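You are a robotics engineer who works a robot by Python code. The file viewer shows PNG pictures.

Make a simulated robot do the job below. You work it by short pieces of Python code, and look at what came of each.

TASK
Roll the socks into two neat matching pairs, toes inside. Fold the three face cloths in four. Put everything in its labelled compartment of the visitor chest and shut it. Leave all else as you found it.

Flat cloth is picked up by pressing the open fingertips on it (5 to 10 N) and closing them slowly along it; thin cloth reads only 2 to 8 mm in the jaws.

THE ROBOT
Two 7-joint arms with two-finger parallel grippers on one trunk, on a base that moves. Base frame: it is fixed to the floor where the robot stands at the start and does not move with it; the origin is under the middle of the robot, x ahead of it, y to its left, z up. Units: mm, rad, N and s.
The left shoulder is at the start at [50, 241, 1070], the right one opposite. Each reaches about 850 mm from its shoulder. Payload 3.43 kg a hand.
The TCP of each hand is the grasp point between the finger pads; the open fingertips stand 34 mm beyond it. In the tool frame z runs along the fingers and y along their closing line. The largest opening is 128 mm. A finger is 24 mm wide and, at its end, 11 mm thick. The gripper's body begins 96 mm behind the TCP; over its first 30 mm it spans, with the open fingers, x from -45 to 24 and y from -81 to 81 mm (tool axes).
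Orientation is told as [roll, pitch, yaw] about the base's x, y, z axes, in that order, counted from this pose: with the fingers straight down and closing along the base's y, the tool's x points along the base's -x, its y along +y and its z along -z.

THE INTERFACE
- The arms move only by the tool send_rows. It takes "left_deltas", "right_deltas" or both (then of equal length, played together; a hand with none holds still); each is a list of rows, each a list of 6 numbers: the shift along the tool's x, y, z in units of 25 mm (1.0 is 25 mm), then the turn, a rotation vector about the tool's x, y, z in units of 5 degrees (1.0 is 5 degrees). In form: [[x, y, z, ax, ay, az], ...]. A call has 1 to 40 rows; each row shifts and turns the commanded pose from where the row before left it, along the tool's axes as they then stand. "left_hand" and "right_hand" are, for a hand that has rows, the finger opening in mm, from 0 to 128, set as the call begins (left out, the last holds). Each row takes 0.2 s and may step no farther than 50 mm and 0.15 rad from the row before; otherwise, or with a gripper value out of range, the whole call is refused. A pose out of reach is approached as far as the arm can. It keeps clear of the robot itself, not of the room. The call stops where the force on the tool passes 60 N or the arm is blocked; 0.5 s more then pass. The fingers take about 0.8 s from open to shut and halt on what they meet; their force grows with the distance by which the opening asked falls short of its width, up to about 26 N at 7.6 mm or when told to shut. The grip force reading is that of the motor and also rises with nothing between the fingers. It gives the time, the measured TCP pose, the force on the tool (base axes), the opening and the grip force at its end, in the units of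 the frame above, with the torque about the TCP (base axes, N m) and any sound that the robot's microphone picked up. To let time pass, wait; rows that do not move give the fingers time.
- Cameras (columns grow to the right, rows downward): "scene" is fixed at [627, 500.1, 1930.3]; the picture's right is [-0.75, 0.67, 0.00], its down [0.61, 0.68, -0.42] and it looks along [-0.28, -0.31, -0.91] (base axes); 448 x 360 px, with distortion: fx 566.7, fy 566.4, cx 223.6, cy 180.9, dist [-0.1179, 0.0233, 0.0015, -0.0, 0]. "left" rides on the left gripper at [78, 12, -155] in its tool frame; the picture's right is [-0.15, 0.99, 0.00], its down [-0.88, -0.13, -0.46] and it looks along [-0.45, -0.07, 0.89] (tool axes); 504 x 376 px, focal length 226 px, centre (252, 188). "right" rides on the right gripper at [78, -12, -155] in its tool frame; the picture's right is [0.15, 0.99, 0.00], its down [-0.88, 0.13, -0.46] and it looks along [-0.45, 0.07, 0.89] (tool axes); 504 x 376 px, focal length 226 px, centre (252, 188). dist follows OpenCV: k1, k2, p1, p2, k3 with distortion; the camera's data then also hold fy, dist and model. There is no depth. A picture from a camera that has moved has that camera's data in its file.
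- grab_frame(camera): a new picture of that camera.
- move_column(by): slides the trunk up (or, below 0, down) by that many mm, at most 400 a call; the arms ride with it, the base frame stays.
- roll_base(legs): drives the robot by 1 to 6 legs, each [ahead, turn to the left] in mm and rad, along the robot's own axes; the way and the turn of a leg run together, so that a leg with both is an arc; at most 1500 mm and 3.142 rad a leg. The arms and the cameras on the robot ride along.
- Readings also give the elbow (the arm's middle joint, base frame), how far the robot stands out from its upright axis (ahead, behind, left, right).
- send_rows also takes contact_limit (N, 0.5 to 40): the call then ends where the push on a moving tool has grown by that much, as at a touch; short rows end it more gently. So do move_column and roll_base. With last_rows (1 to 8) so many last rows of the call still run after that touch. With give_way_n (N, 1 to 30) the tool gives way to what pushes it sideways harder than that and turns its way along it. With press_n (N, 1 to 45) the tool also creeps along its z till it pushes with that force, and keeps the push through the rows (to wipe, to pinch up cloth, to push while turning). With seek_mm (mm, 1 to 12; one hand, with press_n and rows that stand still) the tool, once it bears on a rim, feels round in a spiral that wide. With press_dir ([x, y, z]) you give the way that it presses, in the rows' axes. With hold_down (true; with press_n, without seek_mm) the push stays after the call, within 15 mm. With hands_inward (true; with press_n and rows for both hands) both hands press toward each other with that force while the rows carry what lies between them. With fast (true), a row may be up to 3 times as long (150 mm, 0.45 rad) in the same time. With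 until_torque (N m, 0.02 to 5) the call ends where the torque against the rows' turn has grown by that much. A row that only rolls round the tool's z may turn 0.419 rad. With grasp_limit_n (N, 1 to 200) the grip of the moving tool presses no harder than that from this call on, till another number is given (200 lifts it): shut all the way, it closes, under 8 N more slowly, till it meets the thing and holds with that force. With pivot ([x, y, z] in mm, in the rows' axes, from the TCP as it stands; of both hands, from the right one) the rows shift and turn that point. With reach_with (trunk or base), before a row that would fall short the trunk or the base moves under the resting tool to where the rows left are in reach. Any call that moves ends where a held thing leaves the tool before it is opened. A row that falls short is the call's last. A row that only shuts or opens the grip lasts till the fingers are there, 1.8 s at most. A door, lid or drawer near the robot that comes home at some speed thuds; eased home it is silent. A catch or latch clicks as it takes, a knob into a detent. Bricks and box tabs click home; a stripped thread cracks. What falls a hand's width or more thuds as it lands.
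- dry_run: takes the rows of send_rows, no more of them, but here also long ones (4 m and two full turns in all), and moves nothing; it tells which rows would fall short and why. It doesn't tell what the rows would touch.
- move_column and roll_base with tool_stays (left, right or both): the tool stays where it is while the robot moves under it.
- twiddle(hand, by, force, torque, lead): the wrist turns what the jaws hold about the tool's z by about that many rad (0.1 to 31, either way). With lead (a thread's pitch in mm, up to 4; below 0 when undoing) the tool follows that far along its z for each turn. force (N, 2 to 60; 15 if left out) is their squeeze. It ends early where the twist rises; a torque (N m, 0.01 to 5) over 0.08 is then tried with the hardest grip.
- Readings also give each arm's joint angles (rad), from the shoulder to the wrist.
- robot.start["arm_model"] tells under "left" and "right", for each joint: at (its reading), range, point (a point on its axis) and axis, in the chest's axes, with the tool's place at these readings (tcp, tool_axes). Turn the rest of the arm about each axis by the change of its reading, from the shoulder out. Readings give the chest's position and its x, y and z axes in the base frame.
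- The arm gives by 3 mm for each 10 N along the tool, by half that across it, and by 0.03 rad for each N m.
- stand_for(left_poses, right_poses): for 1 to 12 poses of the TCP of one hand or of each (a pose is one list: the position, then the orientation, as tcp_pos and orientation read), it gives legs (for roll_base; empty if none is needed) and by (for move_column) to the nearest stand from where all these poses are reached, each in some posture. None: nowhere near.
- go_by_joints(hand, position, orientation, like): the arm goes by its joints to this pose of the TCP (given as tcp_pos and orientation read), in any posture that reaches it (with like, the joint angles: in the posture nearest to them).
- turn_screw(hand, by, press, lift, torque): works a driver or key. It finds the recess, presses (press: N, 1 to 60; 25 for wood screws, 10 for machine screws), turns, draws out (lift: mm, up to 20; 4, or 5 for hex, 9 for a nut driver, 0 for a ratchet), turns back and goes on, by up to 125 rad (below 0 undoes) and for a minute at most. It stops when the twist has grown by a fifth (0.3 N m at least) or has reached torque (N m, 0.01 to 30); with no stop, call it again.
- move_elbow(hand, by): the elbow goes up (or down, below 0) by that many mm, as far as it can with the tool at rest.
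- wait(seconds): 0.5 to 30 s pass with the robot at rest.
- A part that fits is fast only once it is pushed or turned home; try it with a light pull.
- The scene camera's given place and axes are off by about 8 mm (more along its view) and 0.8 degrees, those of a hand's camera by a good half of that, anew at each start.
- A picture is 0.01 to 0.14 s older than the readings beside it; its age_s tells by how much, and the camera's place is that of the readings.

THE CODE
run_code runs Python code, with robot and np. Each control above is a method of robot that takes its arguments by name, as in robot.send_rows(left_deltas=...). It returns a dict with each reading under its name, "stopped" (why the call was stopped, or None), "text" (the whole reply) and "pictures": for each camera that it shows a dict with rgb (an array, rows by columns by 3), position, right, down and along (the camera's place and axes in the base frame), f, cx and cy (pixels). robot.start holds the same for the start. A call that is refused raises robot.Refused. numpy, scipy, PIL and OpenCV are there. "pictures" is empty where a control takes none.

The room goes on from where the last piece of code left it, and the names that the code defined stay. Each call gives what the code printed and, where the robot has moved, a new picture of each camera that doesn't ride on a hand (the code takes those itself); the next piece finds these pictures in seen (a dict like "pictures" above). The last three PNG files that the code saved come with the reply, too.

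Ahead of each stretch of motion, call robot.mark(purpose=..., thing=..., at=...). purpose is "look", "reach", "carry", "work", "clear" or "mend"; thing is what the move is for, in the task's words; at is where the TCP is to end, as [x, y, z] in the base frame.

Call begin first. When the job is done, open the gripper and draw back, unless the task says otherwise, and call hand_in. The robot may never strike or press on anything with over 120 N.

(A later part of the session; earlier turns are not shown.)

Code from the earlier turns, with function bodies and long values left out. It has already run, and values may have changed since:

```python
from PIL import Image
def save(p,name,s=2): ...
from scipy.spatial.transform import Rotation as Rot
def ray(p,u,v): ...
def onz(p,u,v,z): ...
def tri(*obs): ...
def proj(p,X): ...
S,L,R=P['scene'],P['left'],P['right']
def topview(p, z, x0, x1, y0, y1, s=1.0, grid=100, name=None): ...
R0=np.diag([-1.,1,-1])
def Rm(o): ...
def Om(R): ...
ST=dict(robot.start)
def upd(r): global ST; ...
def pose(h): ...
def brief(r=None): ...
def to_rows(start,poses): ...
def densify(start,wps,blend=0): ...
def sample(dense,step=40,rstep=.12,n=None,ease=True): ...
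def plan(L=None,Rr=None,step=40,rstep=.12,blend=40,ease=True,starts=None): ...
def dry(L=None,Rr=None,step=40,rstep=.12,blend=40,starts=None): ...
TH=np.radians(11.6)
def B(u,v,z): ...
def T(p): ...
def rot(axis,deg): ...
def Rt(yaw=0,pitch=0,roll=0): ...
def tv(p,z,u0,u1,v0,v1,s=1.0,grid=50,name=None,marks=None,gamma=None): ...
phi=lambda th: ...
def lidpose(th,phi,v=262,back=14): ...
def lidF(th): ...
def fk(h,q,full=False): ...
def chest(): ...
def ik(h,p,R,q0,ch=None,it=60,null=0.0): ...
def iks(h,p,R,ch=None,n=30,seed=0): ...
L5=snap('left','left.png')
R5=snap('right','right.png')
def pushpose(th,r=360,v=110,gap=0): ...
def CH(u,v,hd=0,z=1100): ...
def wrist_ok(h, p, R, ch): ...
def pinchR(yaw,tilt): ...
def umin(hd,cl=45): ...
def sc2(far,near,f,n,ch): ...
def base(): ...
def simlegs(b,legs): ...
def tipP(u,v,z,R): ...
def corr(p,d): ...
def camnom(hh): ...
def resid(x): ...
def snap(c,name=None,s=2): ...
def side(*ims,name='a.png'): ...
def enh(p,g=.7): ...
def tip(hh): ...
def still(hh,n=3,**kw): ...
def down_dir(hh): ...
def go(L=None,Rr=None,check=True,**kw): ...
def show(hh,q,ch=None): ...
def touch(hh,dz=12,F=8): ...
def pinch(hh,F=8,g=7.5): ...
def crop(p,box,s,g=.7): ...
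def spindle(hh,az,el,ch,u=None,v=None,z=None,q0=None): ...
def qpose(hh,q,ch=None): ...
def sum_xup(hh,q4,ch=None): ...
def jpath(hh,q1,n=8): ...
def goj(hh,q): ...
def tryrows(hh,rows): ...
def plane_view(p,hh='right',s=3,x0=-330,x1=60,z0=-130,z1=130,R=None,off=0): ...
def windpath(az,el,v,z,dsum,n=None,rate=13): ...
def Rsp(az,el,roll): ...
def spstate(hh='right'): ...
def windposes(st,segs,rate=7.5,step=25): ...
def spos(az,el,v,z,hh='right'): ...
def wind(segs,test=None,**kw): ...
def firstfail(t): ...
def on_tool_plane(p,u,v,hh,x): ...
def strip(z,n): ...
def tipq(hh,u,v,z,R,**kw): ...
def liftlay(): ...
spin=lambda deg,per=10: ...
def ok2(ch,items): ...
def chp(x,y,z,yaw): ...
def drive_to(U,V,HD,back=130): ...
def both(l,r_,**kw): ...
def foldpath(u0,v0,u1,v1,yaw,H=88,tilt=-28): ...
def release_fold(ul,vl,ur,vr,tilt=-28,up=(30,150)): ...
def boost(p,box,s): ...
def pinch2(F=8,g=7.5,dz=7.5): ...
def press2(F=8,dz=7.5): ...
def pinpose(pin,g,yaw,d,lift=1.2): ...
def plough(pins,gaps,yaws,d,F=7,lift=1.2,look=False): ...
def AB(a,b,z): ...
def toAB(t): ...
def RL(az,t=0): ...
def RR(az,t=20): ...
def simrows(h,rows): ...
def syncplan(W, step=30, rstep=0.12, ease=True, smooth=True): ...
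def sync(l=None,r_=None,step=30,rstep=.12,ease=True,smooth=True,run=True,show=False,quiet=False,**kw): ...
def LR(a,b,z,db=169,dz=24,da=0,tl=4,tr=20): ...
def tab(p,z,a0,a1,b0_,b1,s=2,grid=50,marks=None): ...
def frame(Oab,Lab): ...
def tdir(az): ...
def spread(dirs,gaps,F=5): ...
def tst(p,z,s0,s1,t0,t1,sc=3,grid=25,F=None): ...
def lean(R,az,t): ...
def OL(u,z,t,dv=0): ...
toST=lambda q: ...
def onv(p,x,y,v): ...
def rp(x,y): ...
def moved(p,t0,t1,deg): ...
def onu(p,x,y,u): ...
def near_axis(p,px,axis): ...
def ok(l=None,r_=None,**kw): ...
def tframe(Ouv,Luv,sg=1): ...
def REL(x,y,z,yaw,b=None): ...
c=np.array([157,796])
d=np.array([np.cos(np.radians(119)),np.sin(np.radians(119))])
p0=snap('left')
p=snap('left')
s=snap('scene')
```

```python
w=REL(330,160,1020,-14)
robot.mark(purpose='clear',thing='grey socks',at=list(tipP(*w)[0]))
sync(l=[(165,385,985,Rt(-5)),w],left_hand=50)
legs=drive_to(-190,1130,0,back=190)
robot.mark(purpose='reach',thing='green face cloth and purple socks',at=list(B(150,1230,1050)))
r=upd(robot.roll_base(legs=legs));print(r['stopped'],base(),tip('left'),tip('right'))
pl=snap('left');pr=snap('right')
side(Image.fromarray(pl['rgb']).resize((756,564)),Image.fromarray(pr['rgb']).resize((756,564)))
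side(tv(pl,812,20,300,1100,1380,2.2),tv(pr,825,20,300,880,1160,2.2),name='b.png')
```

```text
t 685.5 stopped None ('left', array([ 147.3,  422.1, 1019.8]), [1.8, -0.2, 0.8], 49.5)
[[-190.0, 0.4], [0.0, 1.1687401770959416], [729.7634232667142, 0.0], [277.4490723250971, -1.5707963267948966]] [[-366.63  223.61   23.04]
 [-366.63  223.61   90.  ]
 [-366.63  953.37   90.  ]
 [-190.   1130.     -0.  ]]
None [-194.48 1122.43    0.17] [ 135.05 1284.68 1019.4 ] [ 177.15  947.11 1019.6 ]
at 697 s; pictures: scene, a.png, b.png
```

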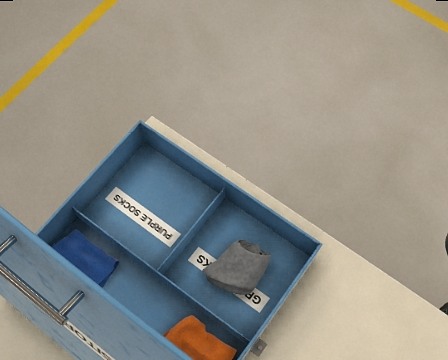

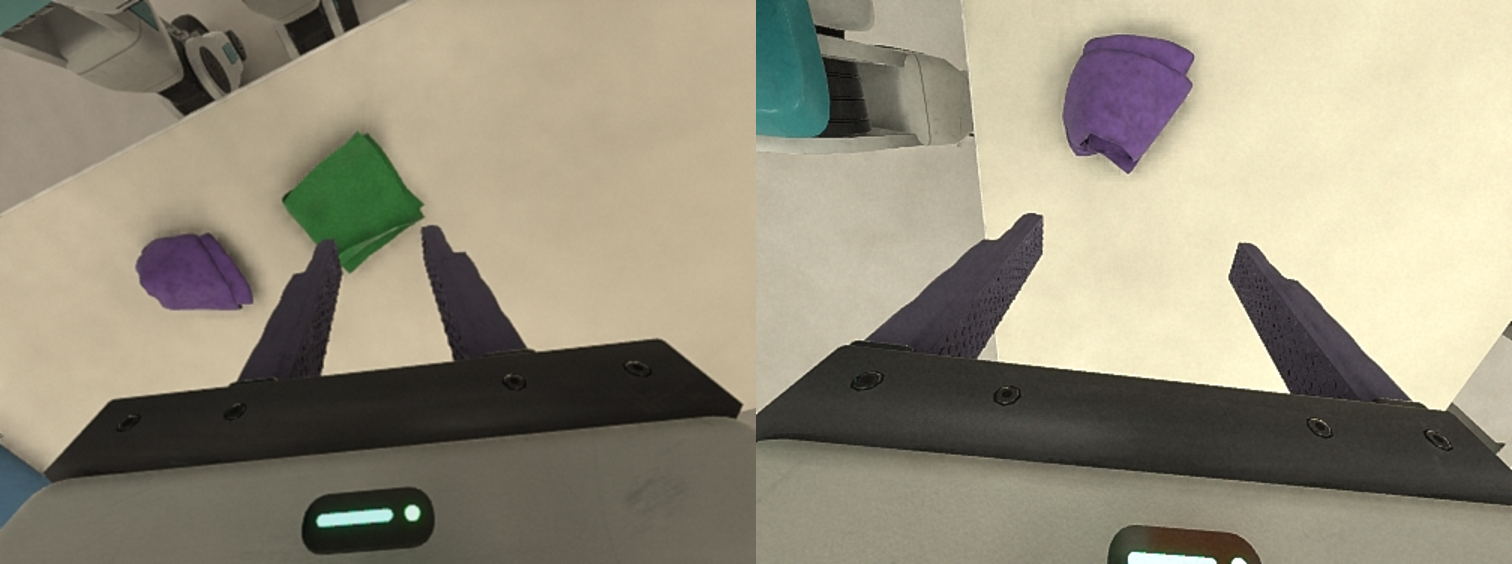

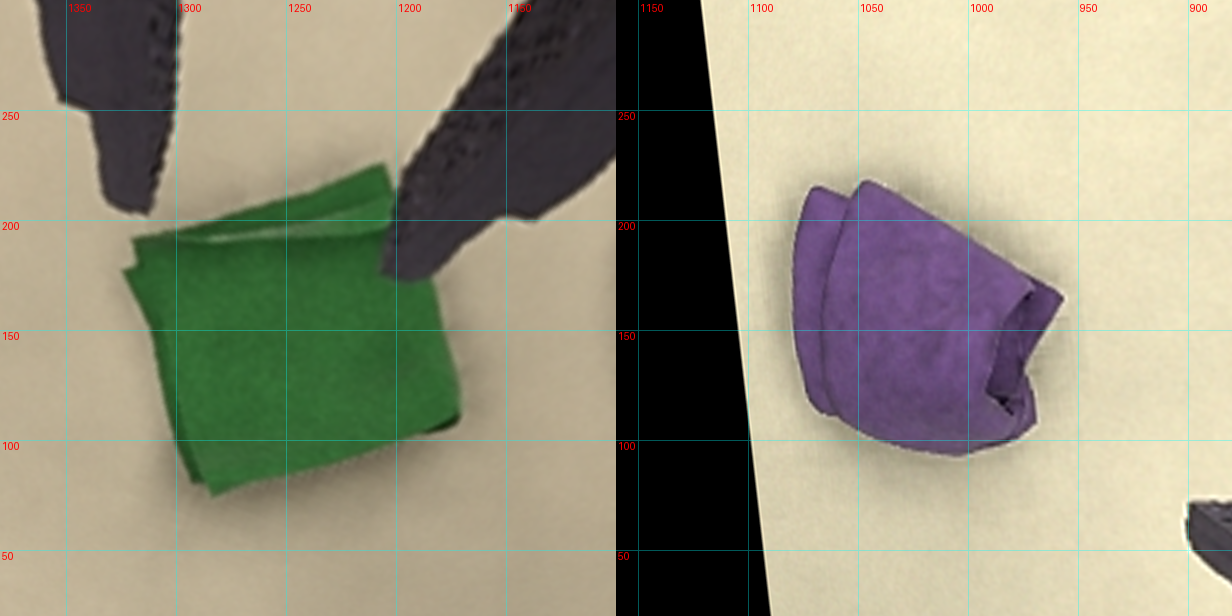

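```python
Rp=Rt(-106);Rg=Rt(16)
robot.mark(purpose='reach',thing='purple socks',at=list(tipP(149,1020,805,Rp)[0]))
sync(l=[(138,1275,985,Rt(2)),(142,1262,940,Rg)],r_=[(155,1005,945,Rt(-102)),(149,1020,880,Rp)],right_hand=128)
pl=snap('left');pr=snap('right')
c=np.array([149,1020]);d=np.array([np.cos(np.radians(-16)),np.sin(np.radians(-16))])
side(Image.fromarray(pr['rgb']).resize((756,564)),tv(pr,825,20,300,880,1160,2.2,marks=[c,c+64*d,c-64*d]))
c=np.array([150.4,1219.6]);d=np.array([np.cos(np.radians(106)),np.sin(np.radians(106))])
side(Image.fromarray(pl['rgb']).resize((756,564)),tv(pl,812,20,300,1100,1380,2.2,marks=[c,c+25*d,c-25*d,c-36*d]),name='b.png')
```

```text
Traceback (most recent call last):
  File "code214", line 3, in <module>
    sync(l=[(138,1275,985,Rt(2)),(142,1262,940,Rg)],r_=[(155,1005,945,Rt(-102)),(149,1020,880,Rp)],right_hand=128)
    ~~~~^^^^^^^^^^^^^^^^^^^^^^^^^^^^^^^^^^^^^^^^^^^^^^^^^^^^^^^^^^^^^^^^^^^^^^^^^^^^^^^^^^^^^^^^^^^^^^^^^^^^^^^^^^
  File "code121", line 26, in sync
    if 'every row is in reach' not in t: raise RuntimeError(t)
                                         ^^^^^^^^^^^^^^^^^^^^^
RuntimeError: right hand would fall short: row 6, 7 (row 6: joint 3, 7 at its end (1 is at the shoulder); short by 20.0 mm and 0.017 rad; another posture of the arm reaches the last pose; with reach_with the robot looks for a place from which the rows are in reach)
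at 697 s; pictures: scene
```

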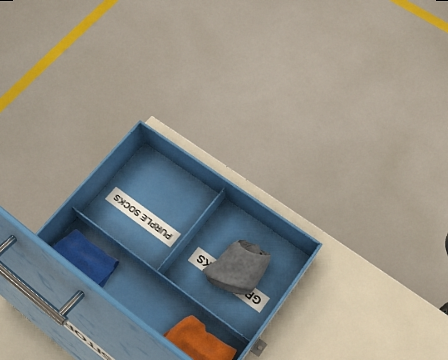

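```python
print(ST['right_joint angles'],ST['right_elbow'],T(np.array(ST['right_elbow'])),chest())
print([ (j['range']) for j in robot.start['arm_model']['right']['joints']] if 'joints' in robot.start['arm_model']['right'] else robot.start['arm_model']['right'])
for y in(-106,-100,-95,-90,-85):
    print(y,ok(r_=[(155,1005,945,Rt((y-92)/2)),(149,1020,880,Rt(y)),(149,1020,805,Rt(y))]))
print(74,ok(r_=[(170,960,1000,Rt(-10)),(155,1005,945,Rt(60)),(149,1020,880,Rt(74)),(149,1020,805,Rt(74))]))
```

```text
[1.88, 0.824, -1.627, 2.105, 1.834, -1.607, 2.882] [230.0, 556.0, 1272.0] [  73.18  664.86 1272.  ] (array([-122.6,  947.4, 1204.9]), array([[ 0.98, -0.2 , -0.  ],
       [ 0.2 ,  0.98,  0.  ],
       [ 0.  , -0.  ,  1.  ]]))
{'at': [2.34974, 0.15359, -1.68058, 1.41756, -0.8128, 1.70571, -1.86925], 'range': [[-1.15192, 2.96706], [-0.40143, 2.56563], [-2.56563, 2.56563], [0.03491, 2.51327], [-2.86234, 2.86234], [-2.00713, 2.00713], [-3.00197, 3.00197]], 'point': [[50.0, -176.7, 0.0], [50.0, -241.1, 0.0], [115.4, -255.4, 64.6], [271.7, -268.9, 215.8], [312.9, -184.0, 242.4], [372.2, 9.2, 269.8], [372.2, 9.2, 214.8]], 'axis': [[0.0, -1.0, 0.0], [0.7025, 0.0, -0.7116], [0.7033, -0.153, 0.6943], [-0.6864, 0.1083, 0.7191], [0.2904, 0.9474, 0.1345], [-0.9561, 0.2932, -0.0007], [0.0007, -0.0001, -1.0]], 'slides': [False, False, False, False, False, False, False], 'tcp': [372.3, 9.2, 33.8], 'tool_axes': [[-1.0, -0.0009, -0.0007], [-0.0009, 1.0, -0.0001], [0.0007, -0.0001, -1.0]]}
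-106 right hand would fall short: row 6, 7, 8, 9, 10 (row 6: joint 3, 7 at its end (1 is at the shoulder); short by 11.0 mm and 0.017 r
-100 right hand would fall short: row 7, 8, 9, 10 (row 7: joint 3, 7 at its end (1 is at the shoulder); short by 19.0 mm and 0.017 rad;
-95 right hand would fall short: row 8, 9, 10 (row 8: joint 3, 7 at its end (1 is at the shoulder); short by 28.0 mm and 0.017 rad; an
-90 right hand would fall short: row 8, 9 (row 8: joint 3, 7 at its end (1 is at the shoulder); short by 10.0 mm and 0.017 rad; anothe
-85 OK
74 OK
at 697 s; pictures: scene
```

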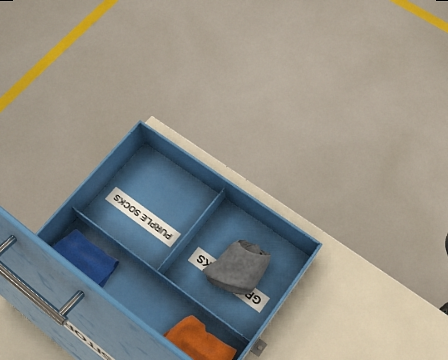

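```python
Rp=Rt(74);Rg=Rt(16)
robot.mark(purpose='reach',thing='purple socks',at=list(tipP(149,1020,805,Rp)[0]))
sync(l=[(138,1272,985,Rt(-2)),(146,1245,925,Rt(12)),(150,1232,880,Rg)],r_=[(168,965,995,Rt(-10)),(155,1005,935,Rt(60)),(149,1020,880,Rp)],right_hand=128,rstep=.135)
pl=snap('left');pr=snap('right')
c=np.array([149,1020]);d=np.array([np.cos(np.radians(-16)),np.sin(np.radians(-16))])
side(Image.fromarray(pr['rgb']).resize((756,564)),tv(pr,825,20,300,880,1160,2.2,marks=[c,c+64*d,c-64*d]))
c=np.array([150.4,1219.6]);d=np.array([np.cos(np.radians(106)),np.sin(np.radians(106))])
side(Image.fromarray(pl['rgb']).resize((756,564)),tv(pl,812,20,300,1100,1380,2.2,marks=[c,c+25*d,c-25*d,c-36*d]),name='b.png')
```

```text
t 702.7 stopped None ('left', array([ 150.9, 1231.4,  879.5]), [-0.7, 1.8, 2.9], 49.5) ('right', array([ 149.9, 1019.6,  879.6]), [-0.5, 0.8, 2.7], 127.8)
at 703 s; pictures: scene, a.png, b.png
```

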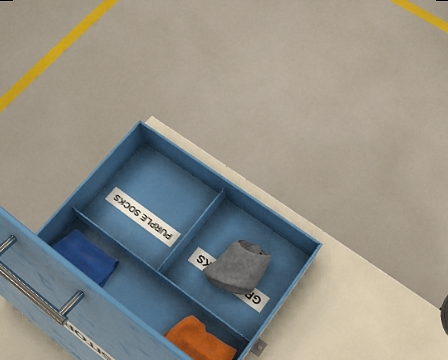

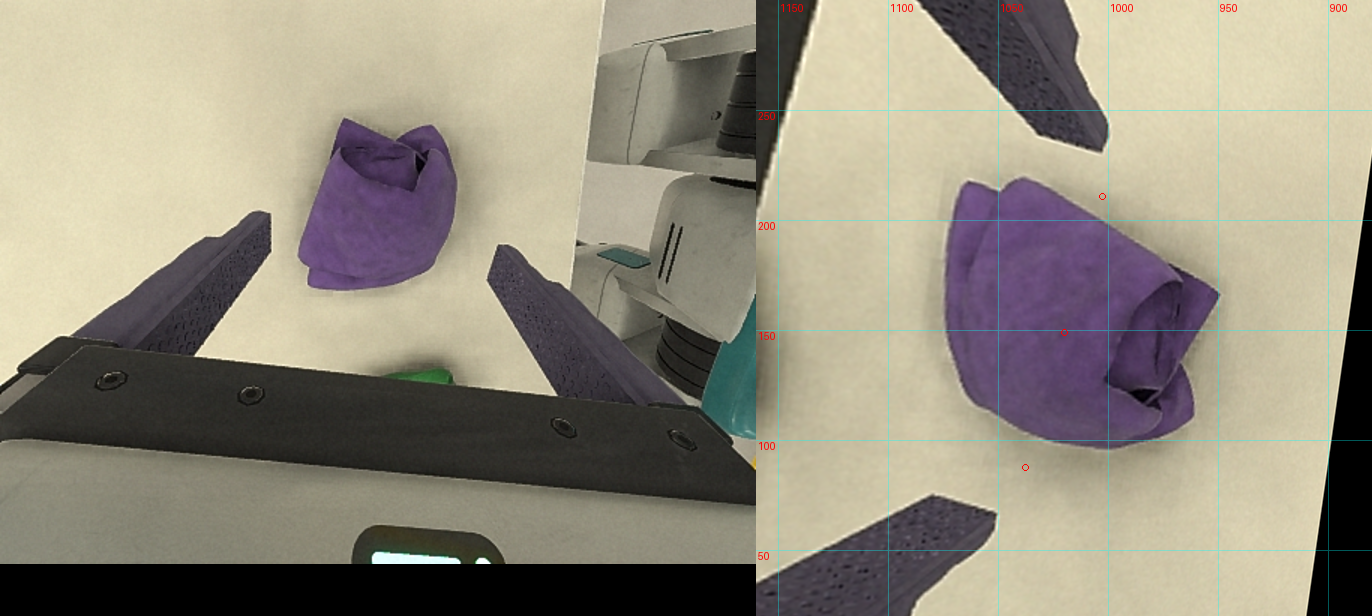

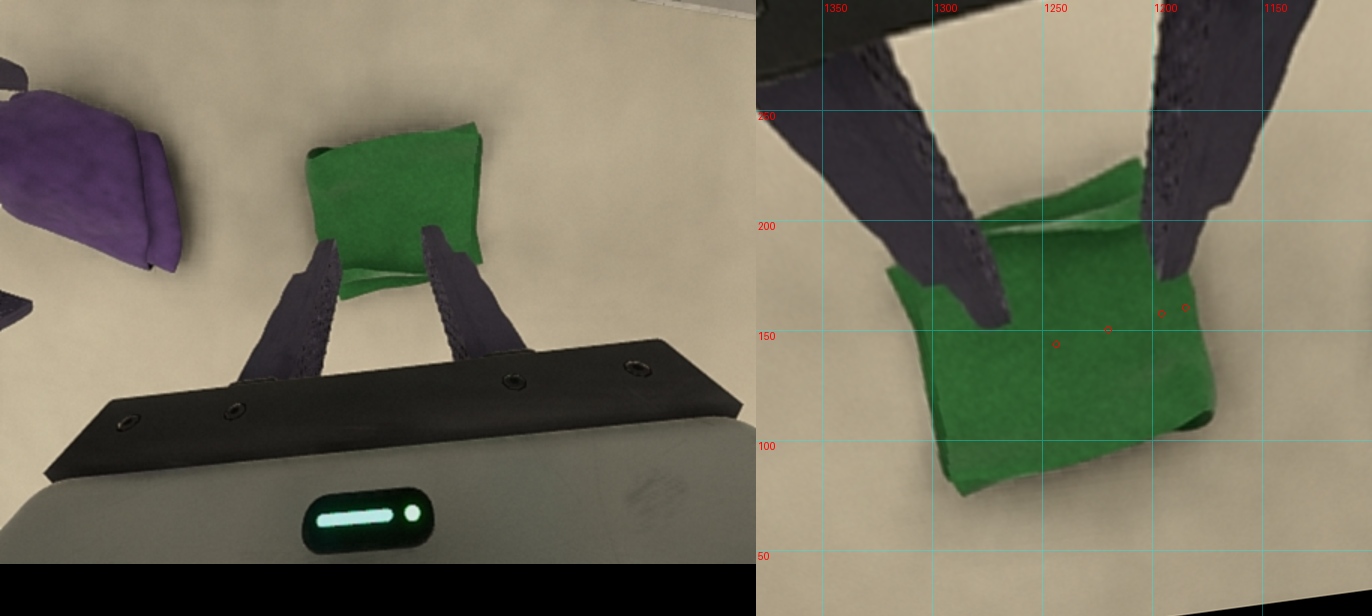

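```python
robot.mark(purpose='reach',thing='green face cloth and purple socks',at=list(tipP(150.4,1219.6,811,Rg)[0]))
sync(l=[(150.4,1221,850,Rg),(150.4,1219.6,822,Rg)],r_=[(152,1019,850,Rp),(152,1019,816,Rp)],step=18)
sync(l=[(150.4,1219.6,811,Rg)],r_=[(152,1019,804,Rp)],step=5,ease=False,contact_limit=8)
pl=snap('left');pr=snap('right')
side(Image.fromarray(pl['rgb']).resize((756,564)),Image.fromarray(pr['rgb']).resize((756,564)))
```

```text
t 704.2 stopped None ('left', array([ 149.8, 1220.3,  822.4]), [-1.8, 0.3, 2.7], 49.5) ('right', array([ 151.6, 1019. ,  816.1]), [-1.2, 0.5, 1.2], 127.8)
t 705.2 stopped None ('left', array([ 150.6, 1219.2,  810.8]), [0.4, 1.6, 3.8], 49.5) ('right', array([ 152.3, 1019.1,  803.7]), [-0.6, -0.1, 1.4], 127.8)
at 705 s; pictures: scene, a.png
```

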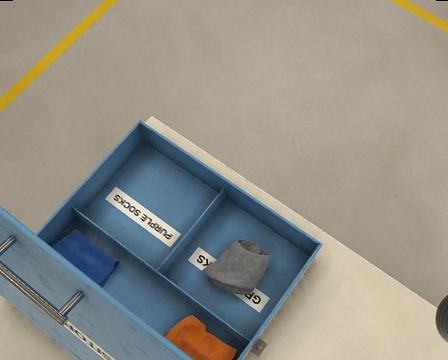

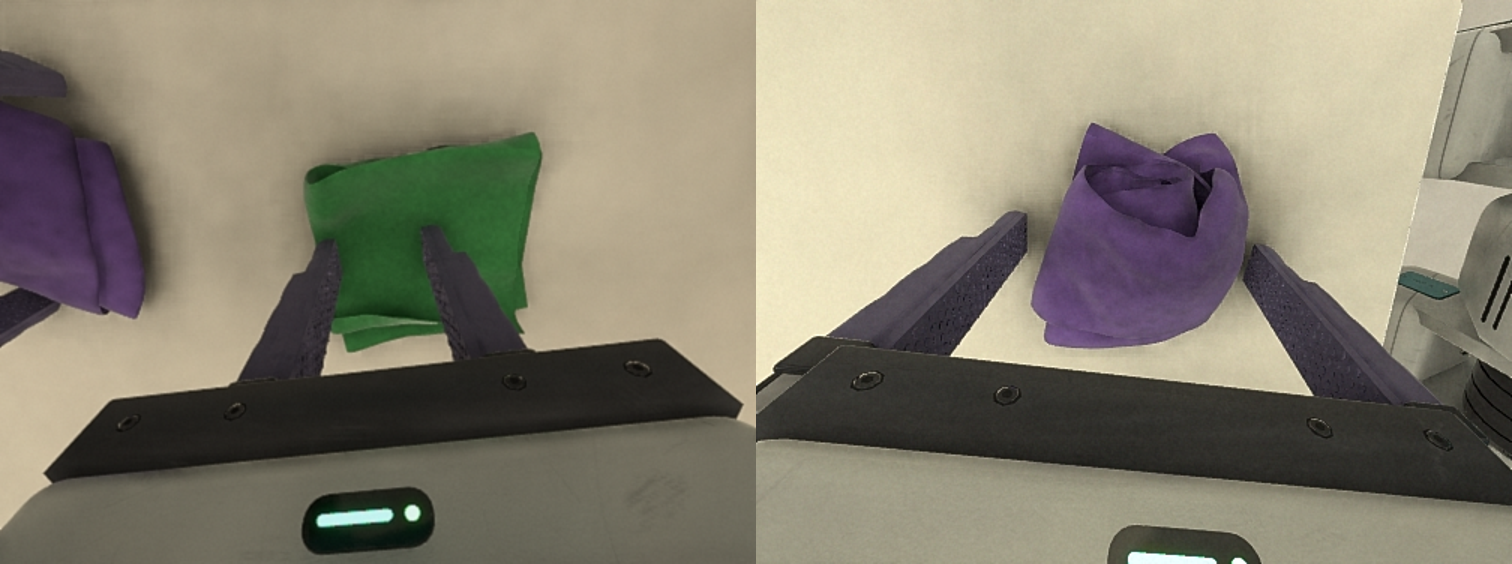

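```python
still('right',2,right_hand=65);still('right',2,right_hand=38)
print(ST['right_finger_gap'],ST['right_gripper_force'])
robot.mark(purpose='reach',thing='green face cloth',at=list(tipP(150.4,1219.6,804,Rg)[0]))
touch('left',dz=7.5,F=8)
still('left',2,left_hand=28,press_n=8);still('left',3,left_hand=0,press_n=7)
print(tip('left'),ST['left_finger_gap'],ST['left_gripper_force'],ST['left_contact_force'])
pl=snap('left');pr=snap('right')
side(Image.fromarray(pl['rgb']).resize((756,564)),Image.fromarray(pr['rgb']).resize((756,564)))
```

```text
39.6 1.1
touch left [ 150.4  1219.06  803.7 ] [0.0, 1.0, 7.2]
[ 150.75 1218.98  804.7 ] 11.1 25.7 [-0.3, 0.0, 7.1]
at 715 s; pictures: scene, a.png
```

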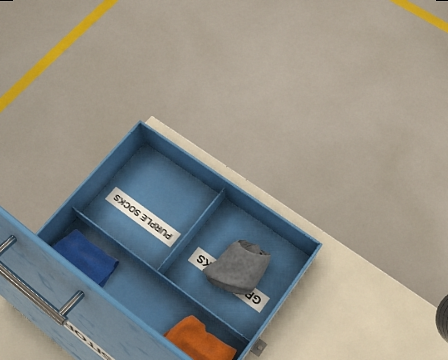

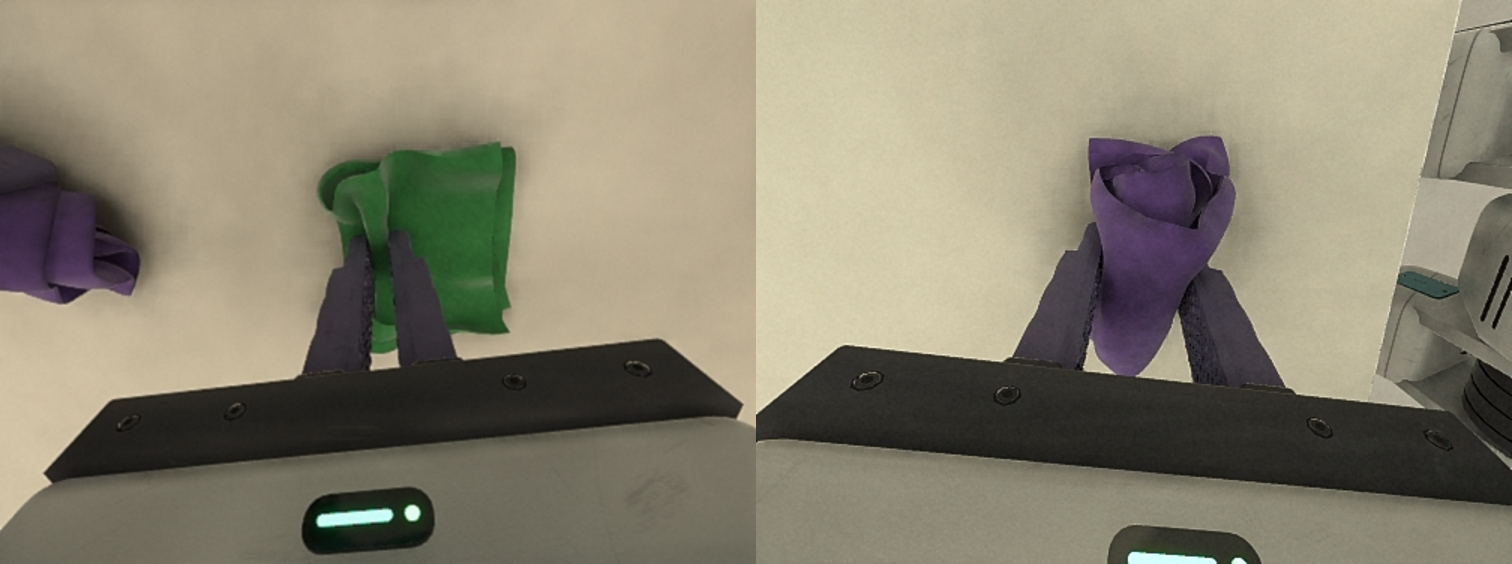

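```python
robot.mark(purpose='reach',thing='purple socks',at=list(pose('right')[0]))
still('right',2,right_hand=27)
print(ST['right_finger_gap'],ST['right_gripper_force'],ST['left_finger_gap'])
pl=snap('left');pr=snap('right')
side(Image.fromarray(pl['rgb'][80:250,190:360]).resize((680,680),Image.BICUBIC),Image.fromarray(pr['rgb'][80:260,180:360]).resize((680,680),Image.BICUBIC))
Image.fromarray(pl['rgb'][80:250,0:130]).resize((520,680),Image.BICUBIC).save('b.png')
```

```text
28.2 6.1 11.1
at 716 s; pictures: scene, a.png, b.png
```

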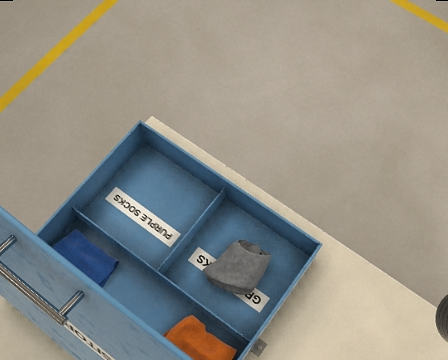

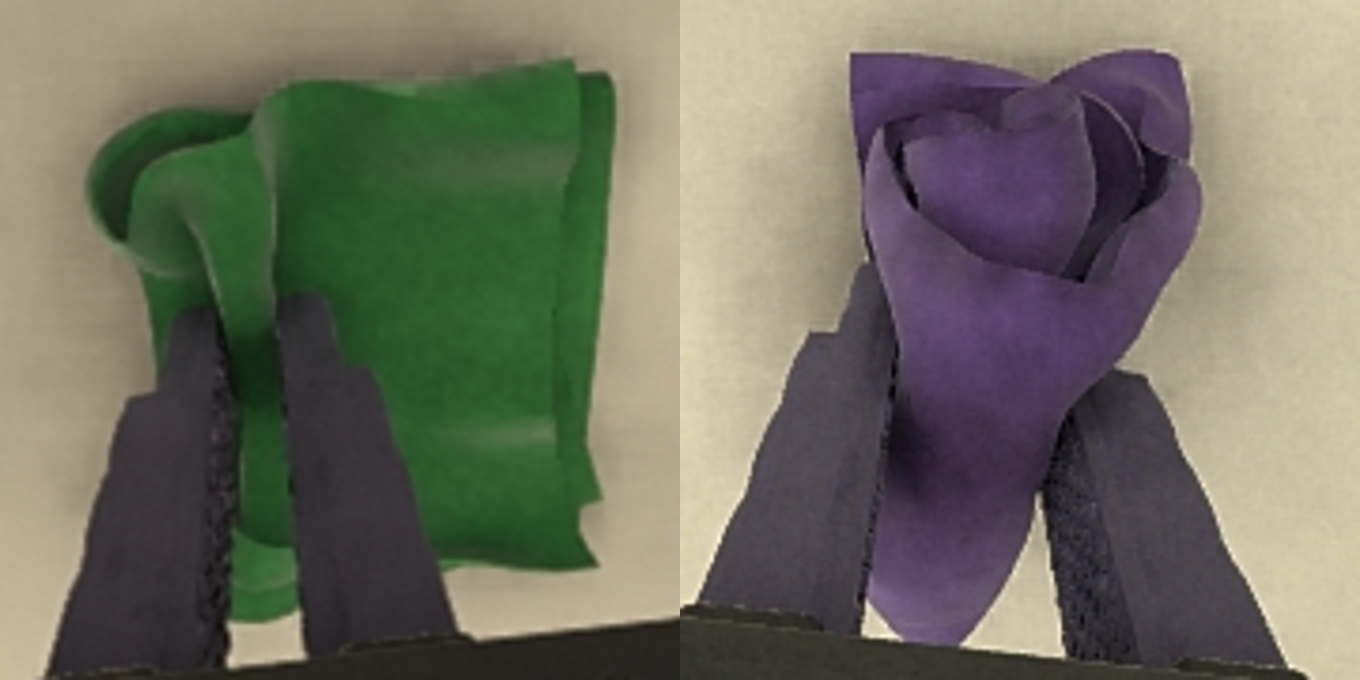

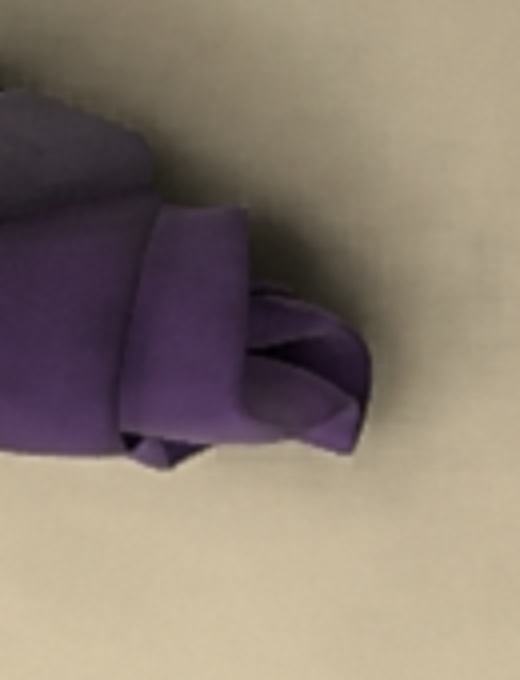

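```python
robot.mark(purpose='carry',thing='green face cloth and purple socks',at=list(tipP(140,1280,1020,Rt(-90))[0]))
sync(l=[(150,1222,825,Rg),(147,1240,885,Rg)],r_=[(152,1019,825,Rp),(154,1010,885,Rp)],step=12)
print(ST['right_gripper_force'],ST['left_gripper_force'])
pl=snap('left');pr=snap('right')
side(Image.fromarray(pl['rgb']).resize((756,564)),Image.fromarray(pr['rgb']).resize((756,564)))
```

```text
t 718.0 stopped None ('left', array([ 147. , 1239.9,  882.9]), [0.6, -0.1, -1.2], 10.5) ('right', array([ 154.9, 1009.6,  884.7]), [-0.6, 1.2, 1.2], 27.9)
5.3 24.7
at 718 s; pictures: scene, a.png
```

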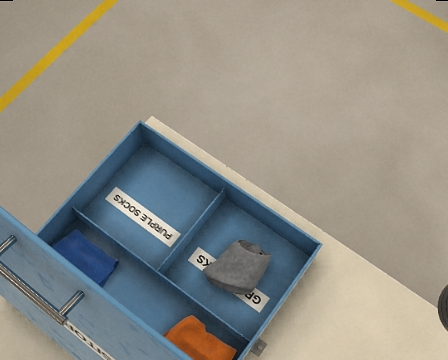

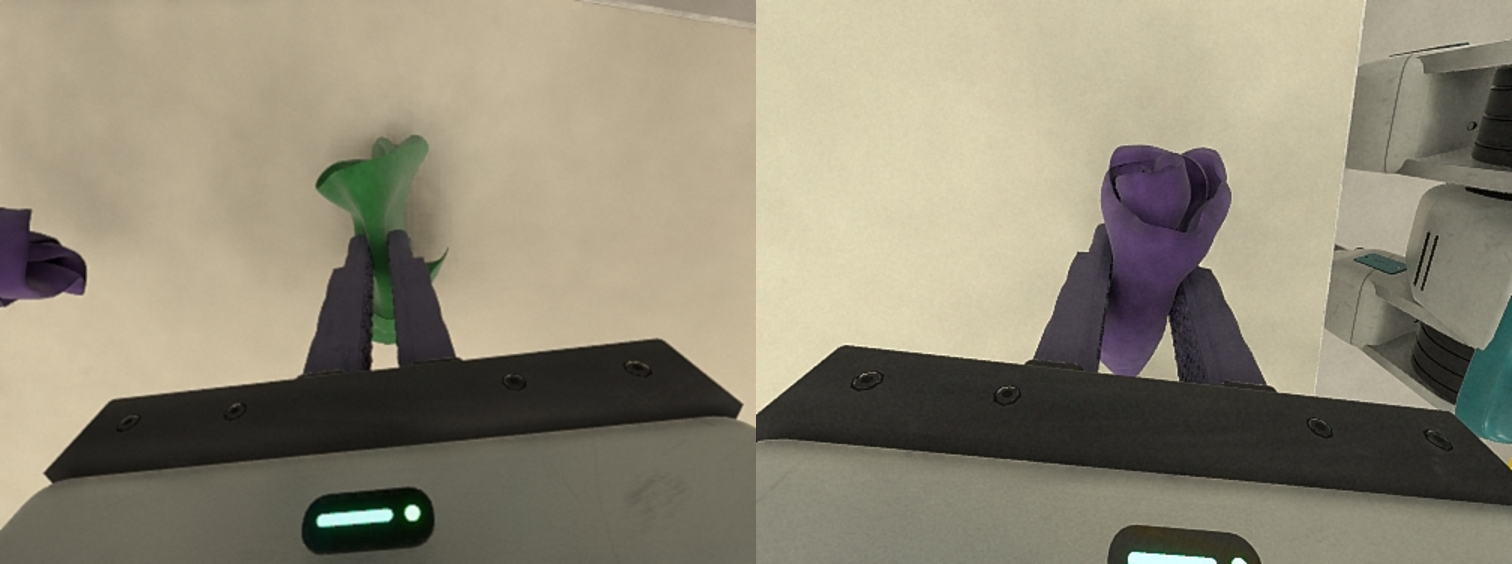

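```python
print([ (k,ST[k]) for k in ST if 'stand' in k or 'ahead' in k])
print(robot.start['text'][:1500])
def P6(w):
    p,R=tipP(*w)
    return list(map(float,p))+list(map(float,Rot.from_matrix(R@R0.T).as_euler('xyz')))
print(P6((147,1240,883,Rg)),ST['left_tcp_pos'],ST['left_orientation'])
Ry=Rt(-90)
GW=[(270,256,1010,lean(Ry,0,14)),(382,256,960,lean(Ry,0,28)),(432,256,895,lean(Ry,0,28)),(395,256,858,lean(Ry,0,16)),(348,256,833,lean(Ry,0,2)),(358,256,810,Ry)]
```

```text
[('stands out', [420.0, 280.0, 480.0, 470.0])]
time: 0.0
left_tcp_pos: [327.6, 355.3, 1071.3]
left_orientation: [0.0, 0.002, 0.0]
left_contact_force: [0.0, 0.0, 0.0]
left_wrist_torque: [0.0, 0.0, 0.0]
left_finger_gap: 128.1
left_gripper_force: 0.1
left_joint angles: [0.035, 2.203, 0.386, 1.918, 2.311, -1.688, 0.508]
left_elbow: [62.0, 487.0, 1259.0]
right_tcp_pos: [372.4, 9.2, 1103.5]
right_orientation: [0.0, 0.0, 0.0]
right_contact_force: [0.0, 0.0, 0.0]
right_wrist_torque: [0.0, 0.0, 0.0]
right_finger_gap: 128.1
right_gripper_force: 0.1
right_joint angles: [2.349, 0.154, -1.681, 1.417, -0.813, 1.705, -1.869]
right_elbow: [272.0, -269.0, 1286.0]
trunk travel left (down, up): [-241.0, 160.0]
robot x, y, heading: [-2.2, 0.1, -0.0]
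stands out: [420.0, 280.0, 560.0, 330.0]
chest position: [0.0, 0.0, 1069.7]
chest axes: [[1.0, 0.0, 0.0], [0.0, 1.0, 0.0], [0.0, 0.0, 1.0]]
[186.6609394701074, 1134.2317639116434, 917.0, 0.0, 0.0, 0.481710873550435] [186.7, 1134.0, 916.9] [0.005, -0.002, 0.475]
at 718 s; pictures: none, as the robot has not moved
```

```python
G=globals()
for k,v in list(G.items()):
    if isinstance(v,dict) and 'robot x, y, heading' in str(v.get('text',''))[:3000]:
        t=v['text'];i=t.find('robot x, y, heading');print(k,v.get('time'),t[i:i+60].split('\n')[0])
print(T(np.array([0,0,0.])),np.degrees(TH))
for k,v in list(G.items()):
    if isinstance(v,dict) and 'rgb' in v: print(k,T(np.array(v['position'])).round(),end='; ')
def P6p(p,R): return list(map(float,p))+list(map(float,Rot.from_matrix(R@R0.T).as_euler('xyz')))
LP=[P6p(*lidpose(t,phi(t))) for t in (77,60,40,20,0)]
print(robot.stand_for(left_poses=LP+[P6(w) for w in GW[2:]],right_poses=[P6((175,143,811,Rt(74)))])['text'])
```

```text
r 697.4 robot x, y, heading: [-124.2, 950.4, 0.209]
ST 718.0 robot x, y, heading: [-124.1, 950.4, 0.207]
[-263.92  166.47    0.  ] 11.6
p [  93.  377. 1123.]; S [ 451.  530. 1930.]; L [  56.  476. 1226.]; L1 [ 118.  708. 1394.]; S1 [ 451.  530. 1930.]; L2 [ 109.  346. 1188.]; R2 [ -74. -175. 1254.]; L3 [ 112.  340. 1104.]; L4 [ 127.  339. 1273.]; q [ 177.  159. 1207.]; ps [ 451.  530. 1930.]; L5 [ 268.  341. 1425.]; R5 [ -74. -174. 1255.]; L6 [ -36.  651. 1324.]; S2 [ 451.  530. 1930.]; Ra [ 109. 1232.  992.]; R6 [  80.   64. 1156.]; R7 [  53.   60. 1244.]; S3 [ 451.  530. 1930.]; s [ 451.  530. 1930.]; L8 [  48. 1305. 1324.]; R8 [ 110.  711. 1243.]; L9 [  80.  701. 1076.]; R9 [ 299.  571. 1024.]; L9c [  79.  697. 1080.]; R9c [ 304.  571. 1025.]; L10 [ 78. 701. 994.]; L11 [ 78. 700. 994.]; R11 [319.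 608. 948.]; R12 [319. 608. 940.]; L13 [  77.  743. 1157.]; R13 [ 314.  623. 1099.]; L14 [  78.  914. 1157.]; R14 [ 343.  948. 1099.]; L15 [  74. 1082. 1001.]; R15 [318. 982. 948.]; L16 [  74. 1082.  998.]; R16 [320. 980. 944.]; L17 [ 136. 1102. 1153.]; R17 [ 229.  710. 1132.]; La [ 264. 1650. 1081.]; Lb [ 161. 1280.  996.]; Lc [ 206. 1089. 1379.]; Rc [ 229.  711. 1207.]; Rd [ 233.  892. 1050.]; Ld [ 264. 1083. 1376.]; Le [ 193.  955. 1371.]; Re [ 210.  900. 1049.]; Lf [ 226.  942. 1371.]; Rf [ 233.  892. 1050.]; Lg [  50. 1025. 1295.]; Lh [   8. 1008. 1299.]; Rh [ 197.  871. 1183.]; Li [  51. 1025. 1295.]; Ri [ 323.  856. 1046.]; p1 [ 350. 1331. 1065.]; Lj [  51. 1025. 1295.]; Rj [ 205.  890. 1089.]; Lk [   8. 1008. 1299.]; Rk [ 235.  895. 1054.]; Ll [   8. 1008. 1299.]; Lm [ 166.  788. 1130.]; Rn [ 83. 899. 902.]; Ln [ 158.  977. 1055.]; Ro [ -5. 666. 906.]; Lo [ 158.  977. 1055.]; Lp [ 123.  781. 1136.]; Lq [ 169.  906. 1073.]; Lr [164. 903. 994.]; Ls [ 303. 1279. 1310.]; Rs [ 303.  620. 1036.]; Lt [ 190. 1263. 1019.]; Lu [ 176. 1274.  999.]; Lv [ 175. 1274.  999.]; Lx [ 117. 1132. 1198.]; Rx [ 160.  755. 1194.]; Ly [ 152. 1872. 1197.]; Lz [  62. 1874. 1001.]; Rz [  75. 1513.  995.]; Rprev [ 246. 1372. 1072.]; pl [  72. 1226. 1075.]; pr [ 148.  936. 1072.]; pr_b1 [  79. 1419. 1069.]; pl_o1 [ 260. 1784. 1088.]; pl_o2 [ 211. 1680. 1054.]; pl_o3 [ 236. 1734. 1085.]; pl_o4 [ 308. 1780. 1048.]; pr_h1 [ 295. 1350.  976.]; pl_h1 [ 119. 1716. 1297.]; pr_h2 [ 294. 1349.  976.]; pl_h2 [ 302. 1864. 1295.]; pr_h3 [ 285. 1413.  912.]; pl_h3 [ 167. 1698. 1375.]; p2 [ 686. 1690. 1066.]; pl_h4 [ 132. 1914.  961.]; pr_h4 [ 334. 1602. 1414.]; pl_h5 [  53. 1685.  946.]; pr_h5 [ 373. 1511. 1410.]; p4 [ -47. 1359.  960.]; pl_h6 [ 340. 1943.  993.]; pr_h6 [ 333. 1570. 1414.]; p5 [ 275. 1196.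  950.]; pl_h7 [ 340. 1943.  993.]; pr_h7 [ 266. 1560. 1414.]; p6 [ -93. 1664.  993.]; pl_h8 [ 219. 1780.  924.]; pl_h9 [ 369. 1867. 1274.]; pr_h9 [ 382. 1441. 1228.]; pl_h10 [ 236. 1873. 1097.]; pr_h10 [ 238. 1435. 1054.]; pl_o5 [ 222. 1755. 1086.]; pl_g1 [ 132.  736. 1159.]; pl_g2 [  90.  760. 1067.]; p0 [  94.  375. 1003.]; legs: None
by: None
at 719 s; pictures: scene
```

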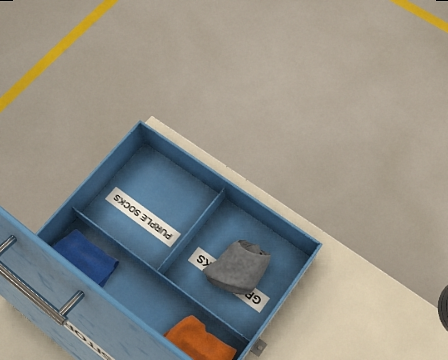

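```python
side(Image.fromarray(R5['rgb']).resize((756,564)),tv(R5,30,-600,300,-400,600,.65,grid=100,marks=[(56,30)]))
side(Image.fromarray(L5['rgb']).resize((756,564)),Image.fromarray(L['rgb']).resize((756,564)),name='b.png')
```

```text
at 719 s; pictures: a.png, b.png
```

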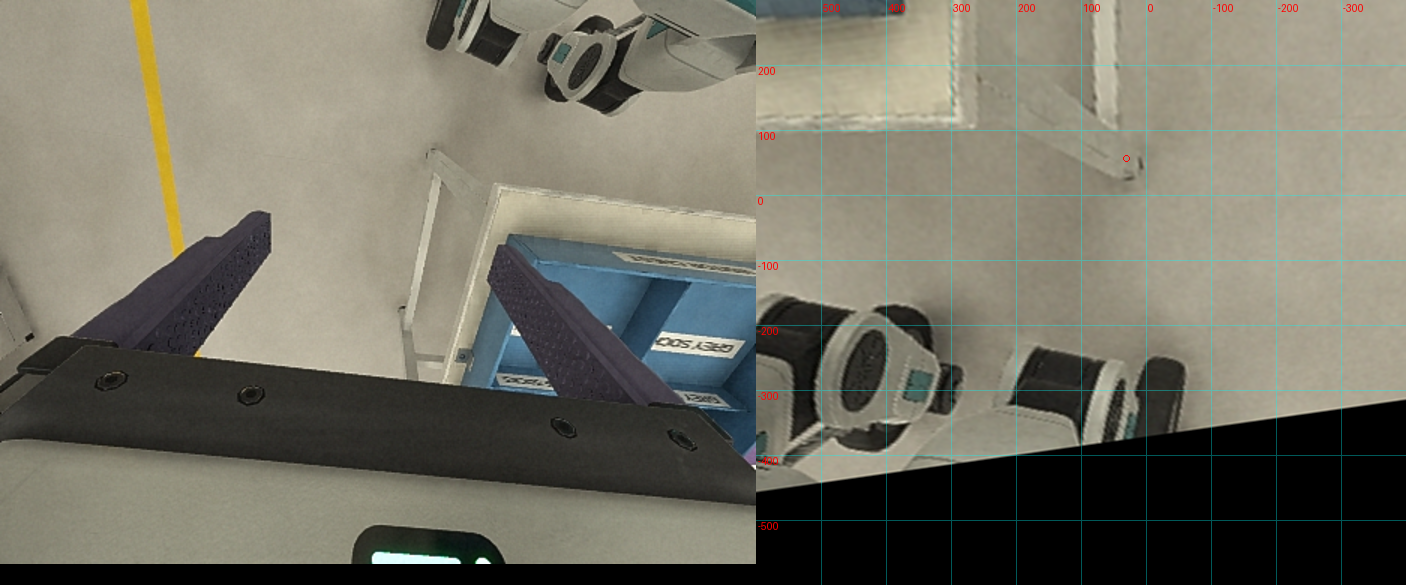

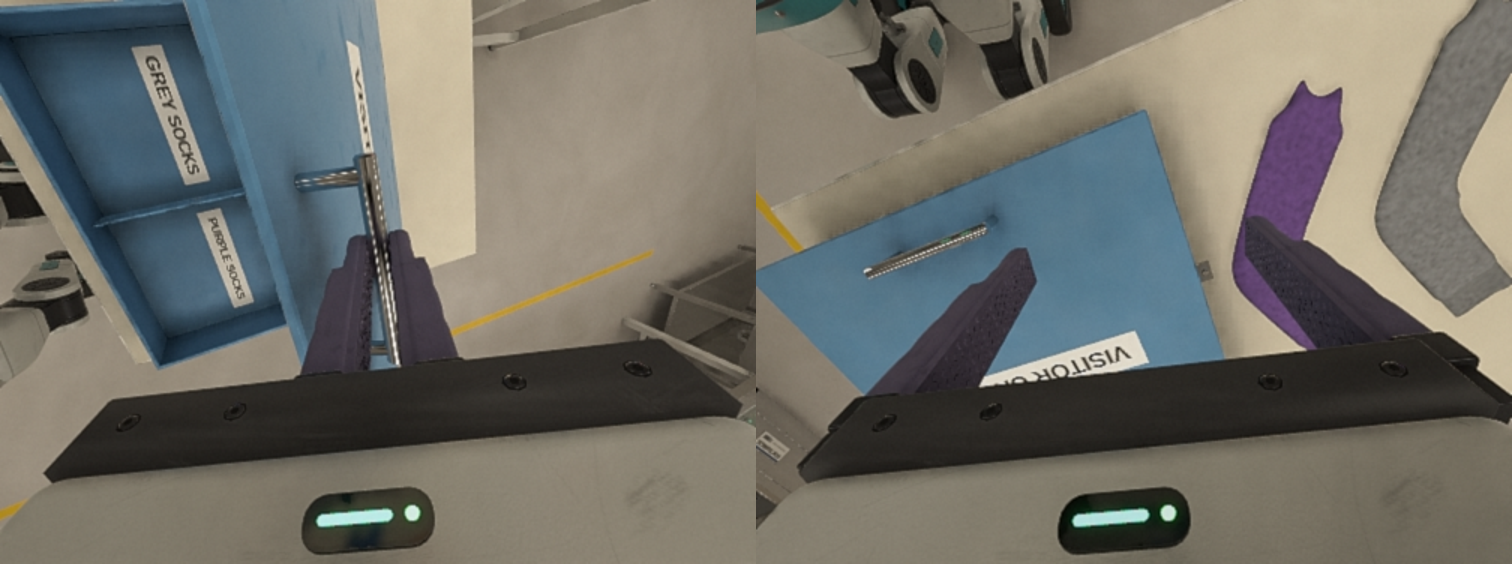

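```python
wl=REL(350,140,1025,-90);wr=REL(350,-110,1000,80)
robot.mark(purpose='carry',thing='green face cloth and purple socks',at=list(tipP(165,290,1025,Rt(-90))[0]))
sync(l=[(150,1252,960,Rt(-15)),wl],r_=[(155,1011,950,Rt(77)),wr],rstep=.11)
print(ST['right_gripper_force'],ST['left_gripper_force'])
legs=drive_to(-186,150,0,back=190)
pl=snap('left');pr=snap('right')
side(Image.fromarray(pl['rgb']).resize((756,564)),Image.fromarray(pr['rgb']).resize((756,564)))
```

```text
t 722.9 stopped None ('left', array([ 155.1, 1262.8, 1025.3]), [-0.1, 0.4, -0.4], 2.7) ('right', array([ 156.3, 1013.5, 1000.1]), [-0.3, 0.2, -0.4], 27.9)
5.2 4.7
[[-190.0, -0.4], [0.0, -1.1733827028280879], [815.9793026415794, 0.0], [303.8678891423002, 1.5707963267948966]] [[-379.45 1159.43  -22.77]
 [-379.45 1159.43  -90.  ]
 [-379.45  343.45  -90.  ]
 [-186.    150.     -0.  ]]
at 723 s; pictures: scene, a.png
```

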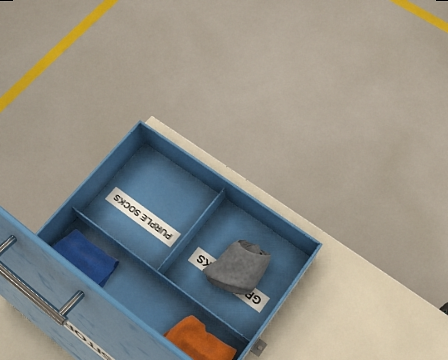

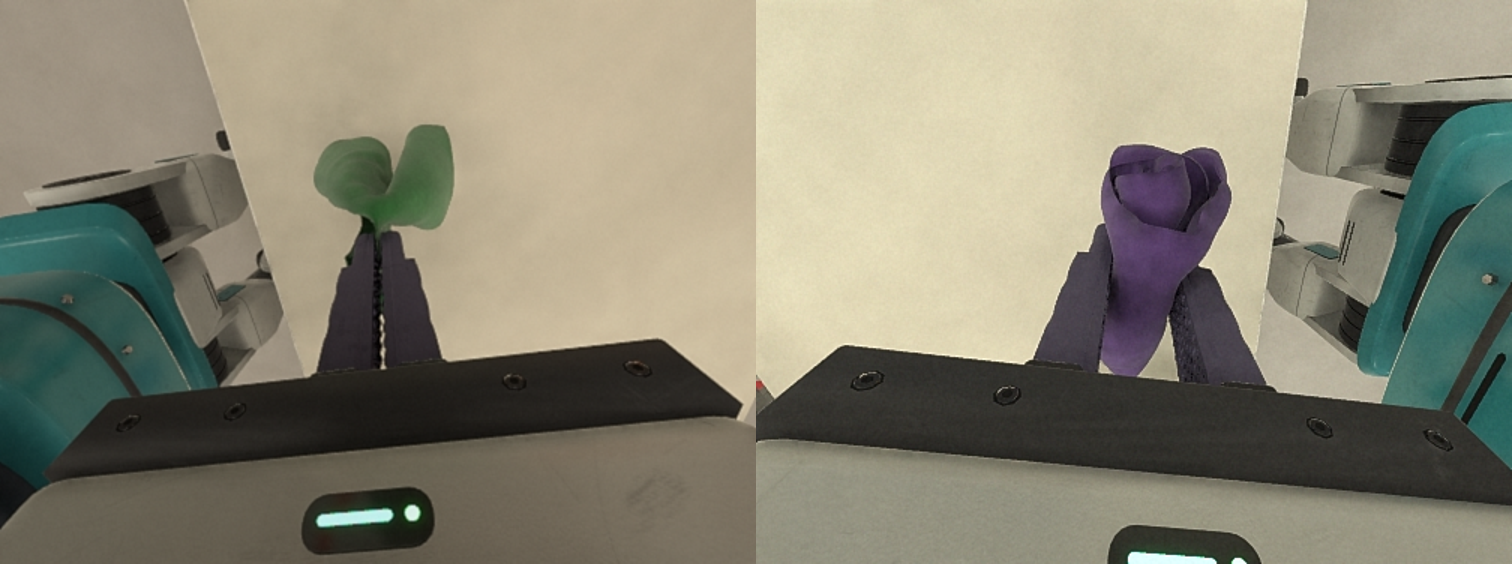

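```python
r=upd(robot.wait(seconds=0.5));print(ST['left_finger_gap'],ST['left_gripper_force'],ST['left_contact_force'],ST.get('left_mean force'))
pl=snap('left');pr=snap('right')
side(Image.fromarray(pl['rgb']).resize((756,564)),Image.fromarray(pl['rgb'][60:250,170:340]).resize((680,760),Image.BICUBIC))
```

```text
2.7 4.3 [-0.1, 0.2, -0.6] [-0.07, 0.29, -0.53]
at 726 s; pictures: scene, a.png
```

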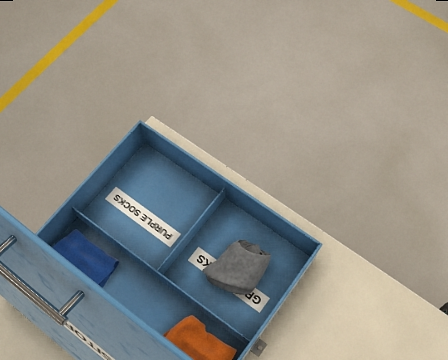

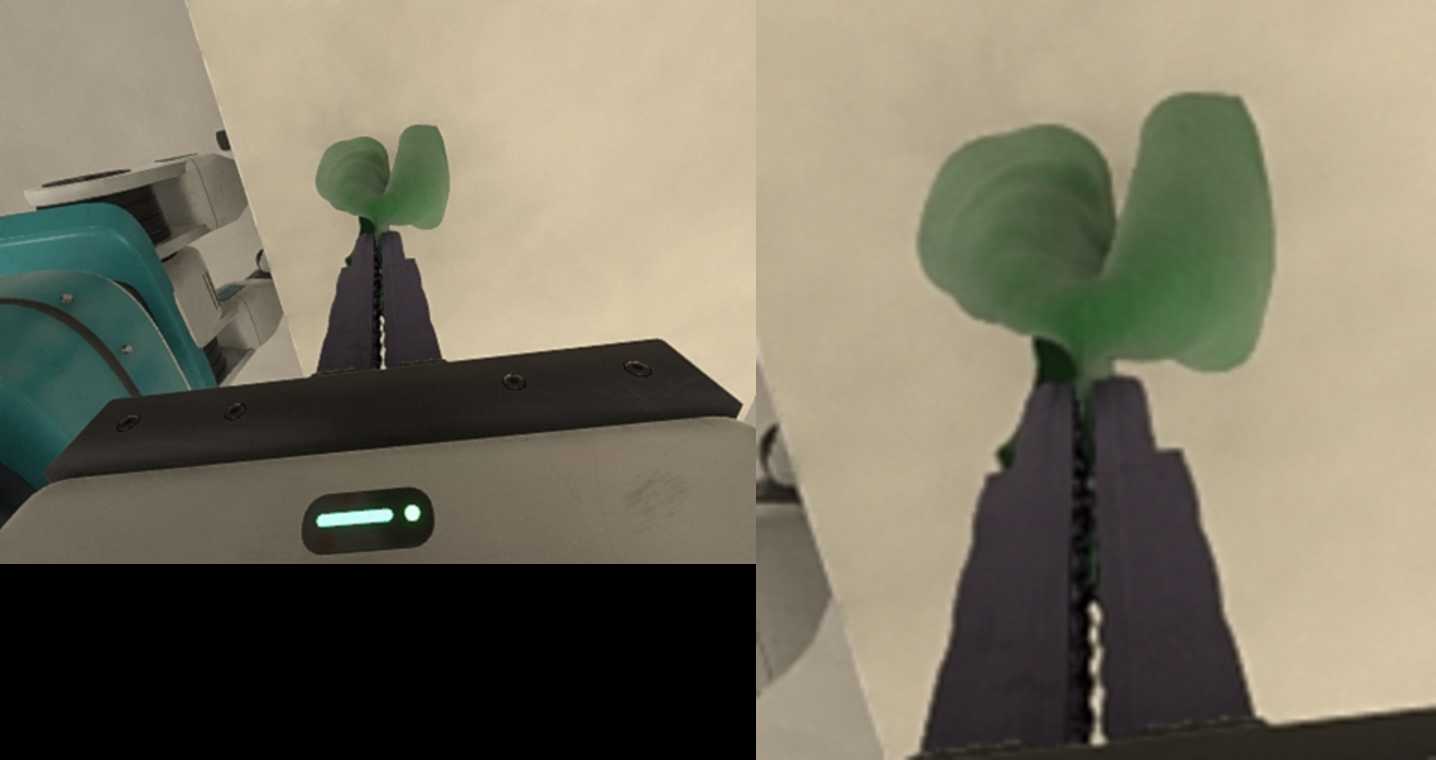

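```python
w=(175,1040,950,lean(Rt(5),90,38))
print(ok(r_=[w]))
robot.mark(purpose='look',thing='green face cloth',at=list(tipP(*w)[0]))
sync(r_=[w],rstep=.11)
pr=snap('right');Image.fromarray(pr['rgb']).resize((1260,940),Image.BICUBIC).save('a.png')
print(ST['left_finger_gap'],ST['right_gripper_force'])
```

```text
OK
t 729.0 stopped None ('right', array([ 174.4, 1040.5,  950.1]), [-1.1, 0.8, 0.8], 28.2)
2.7 3.2
at 729 s; pictures: scene, a.png
```

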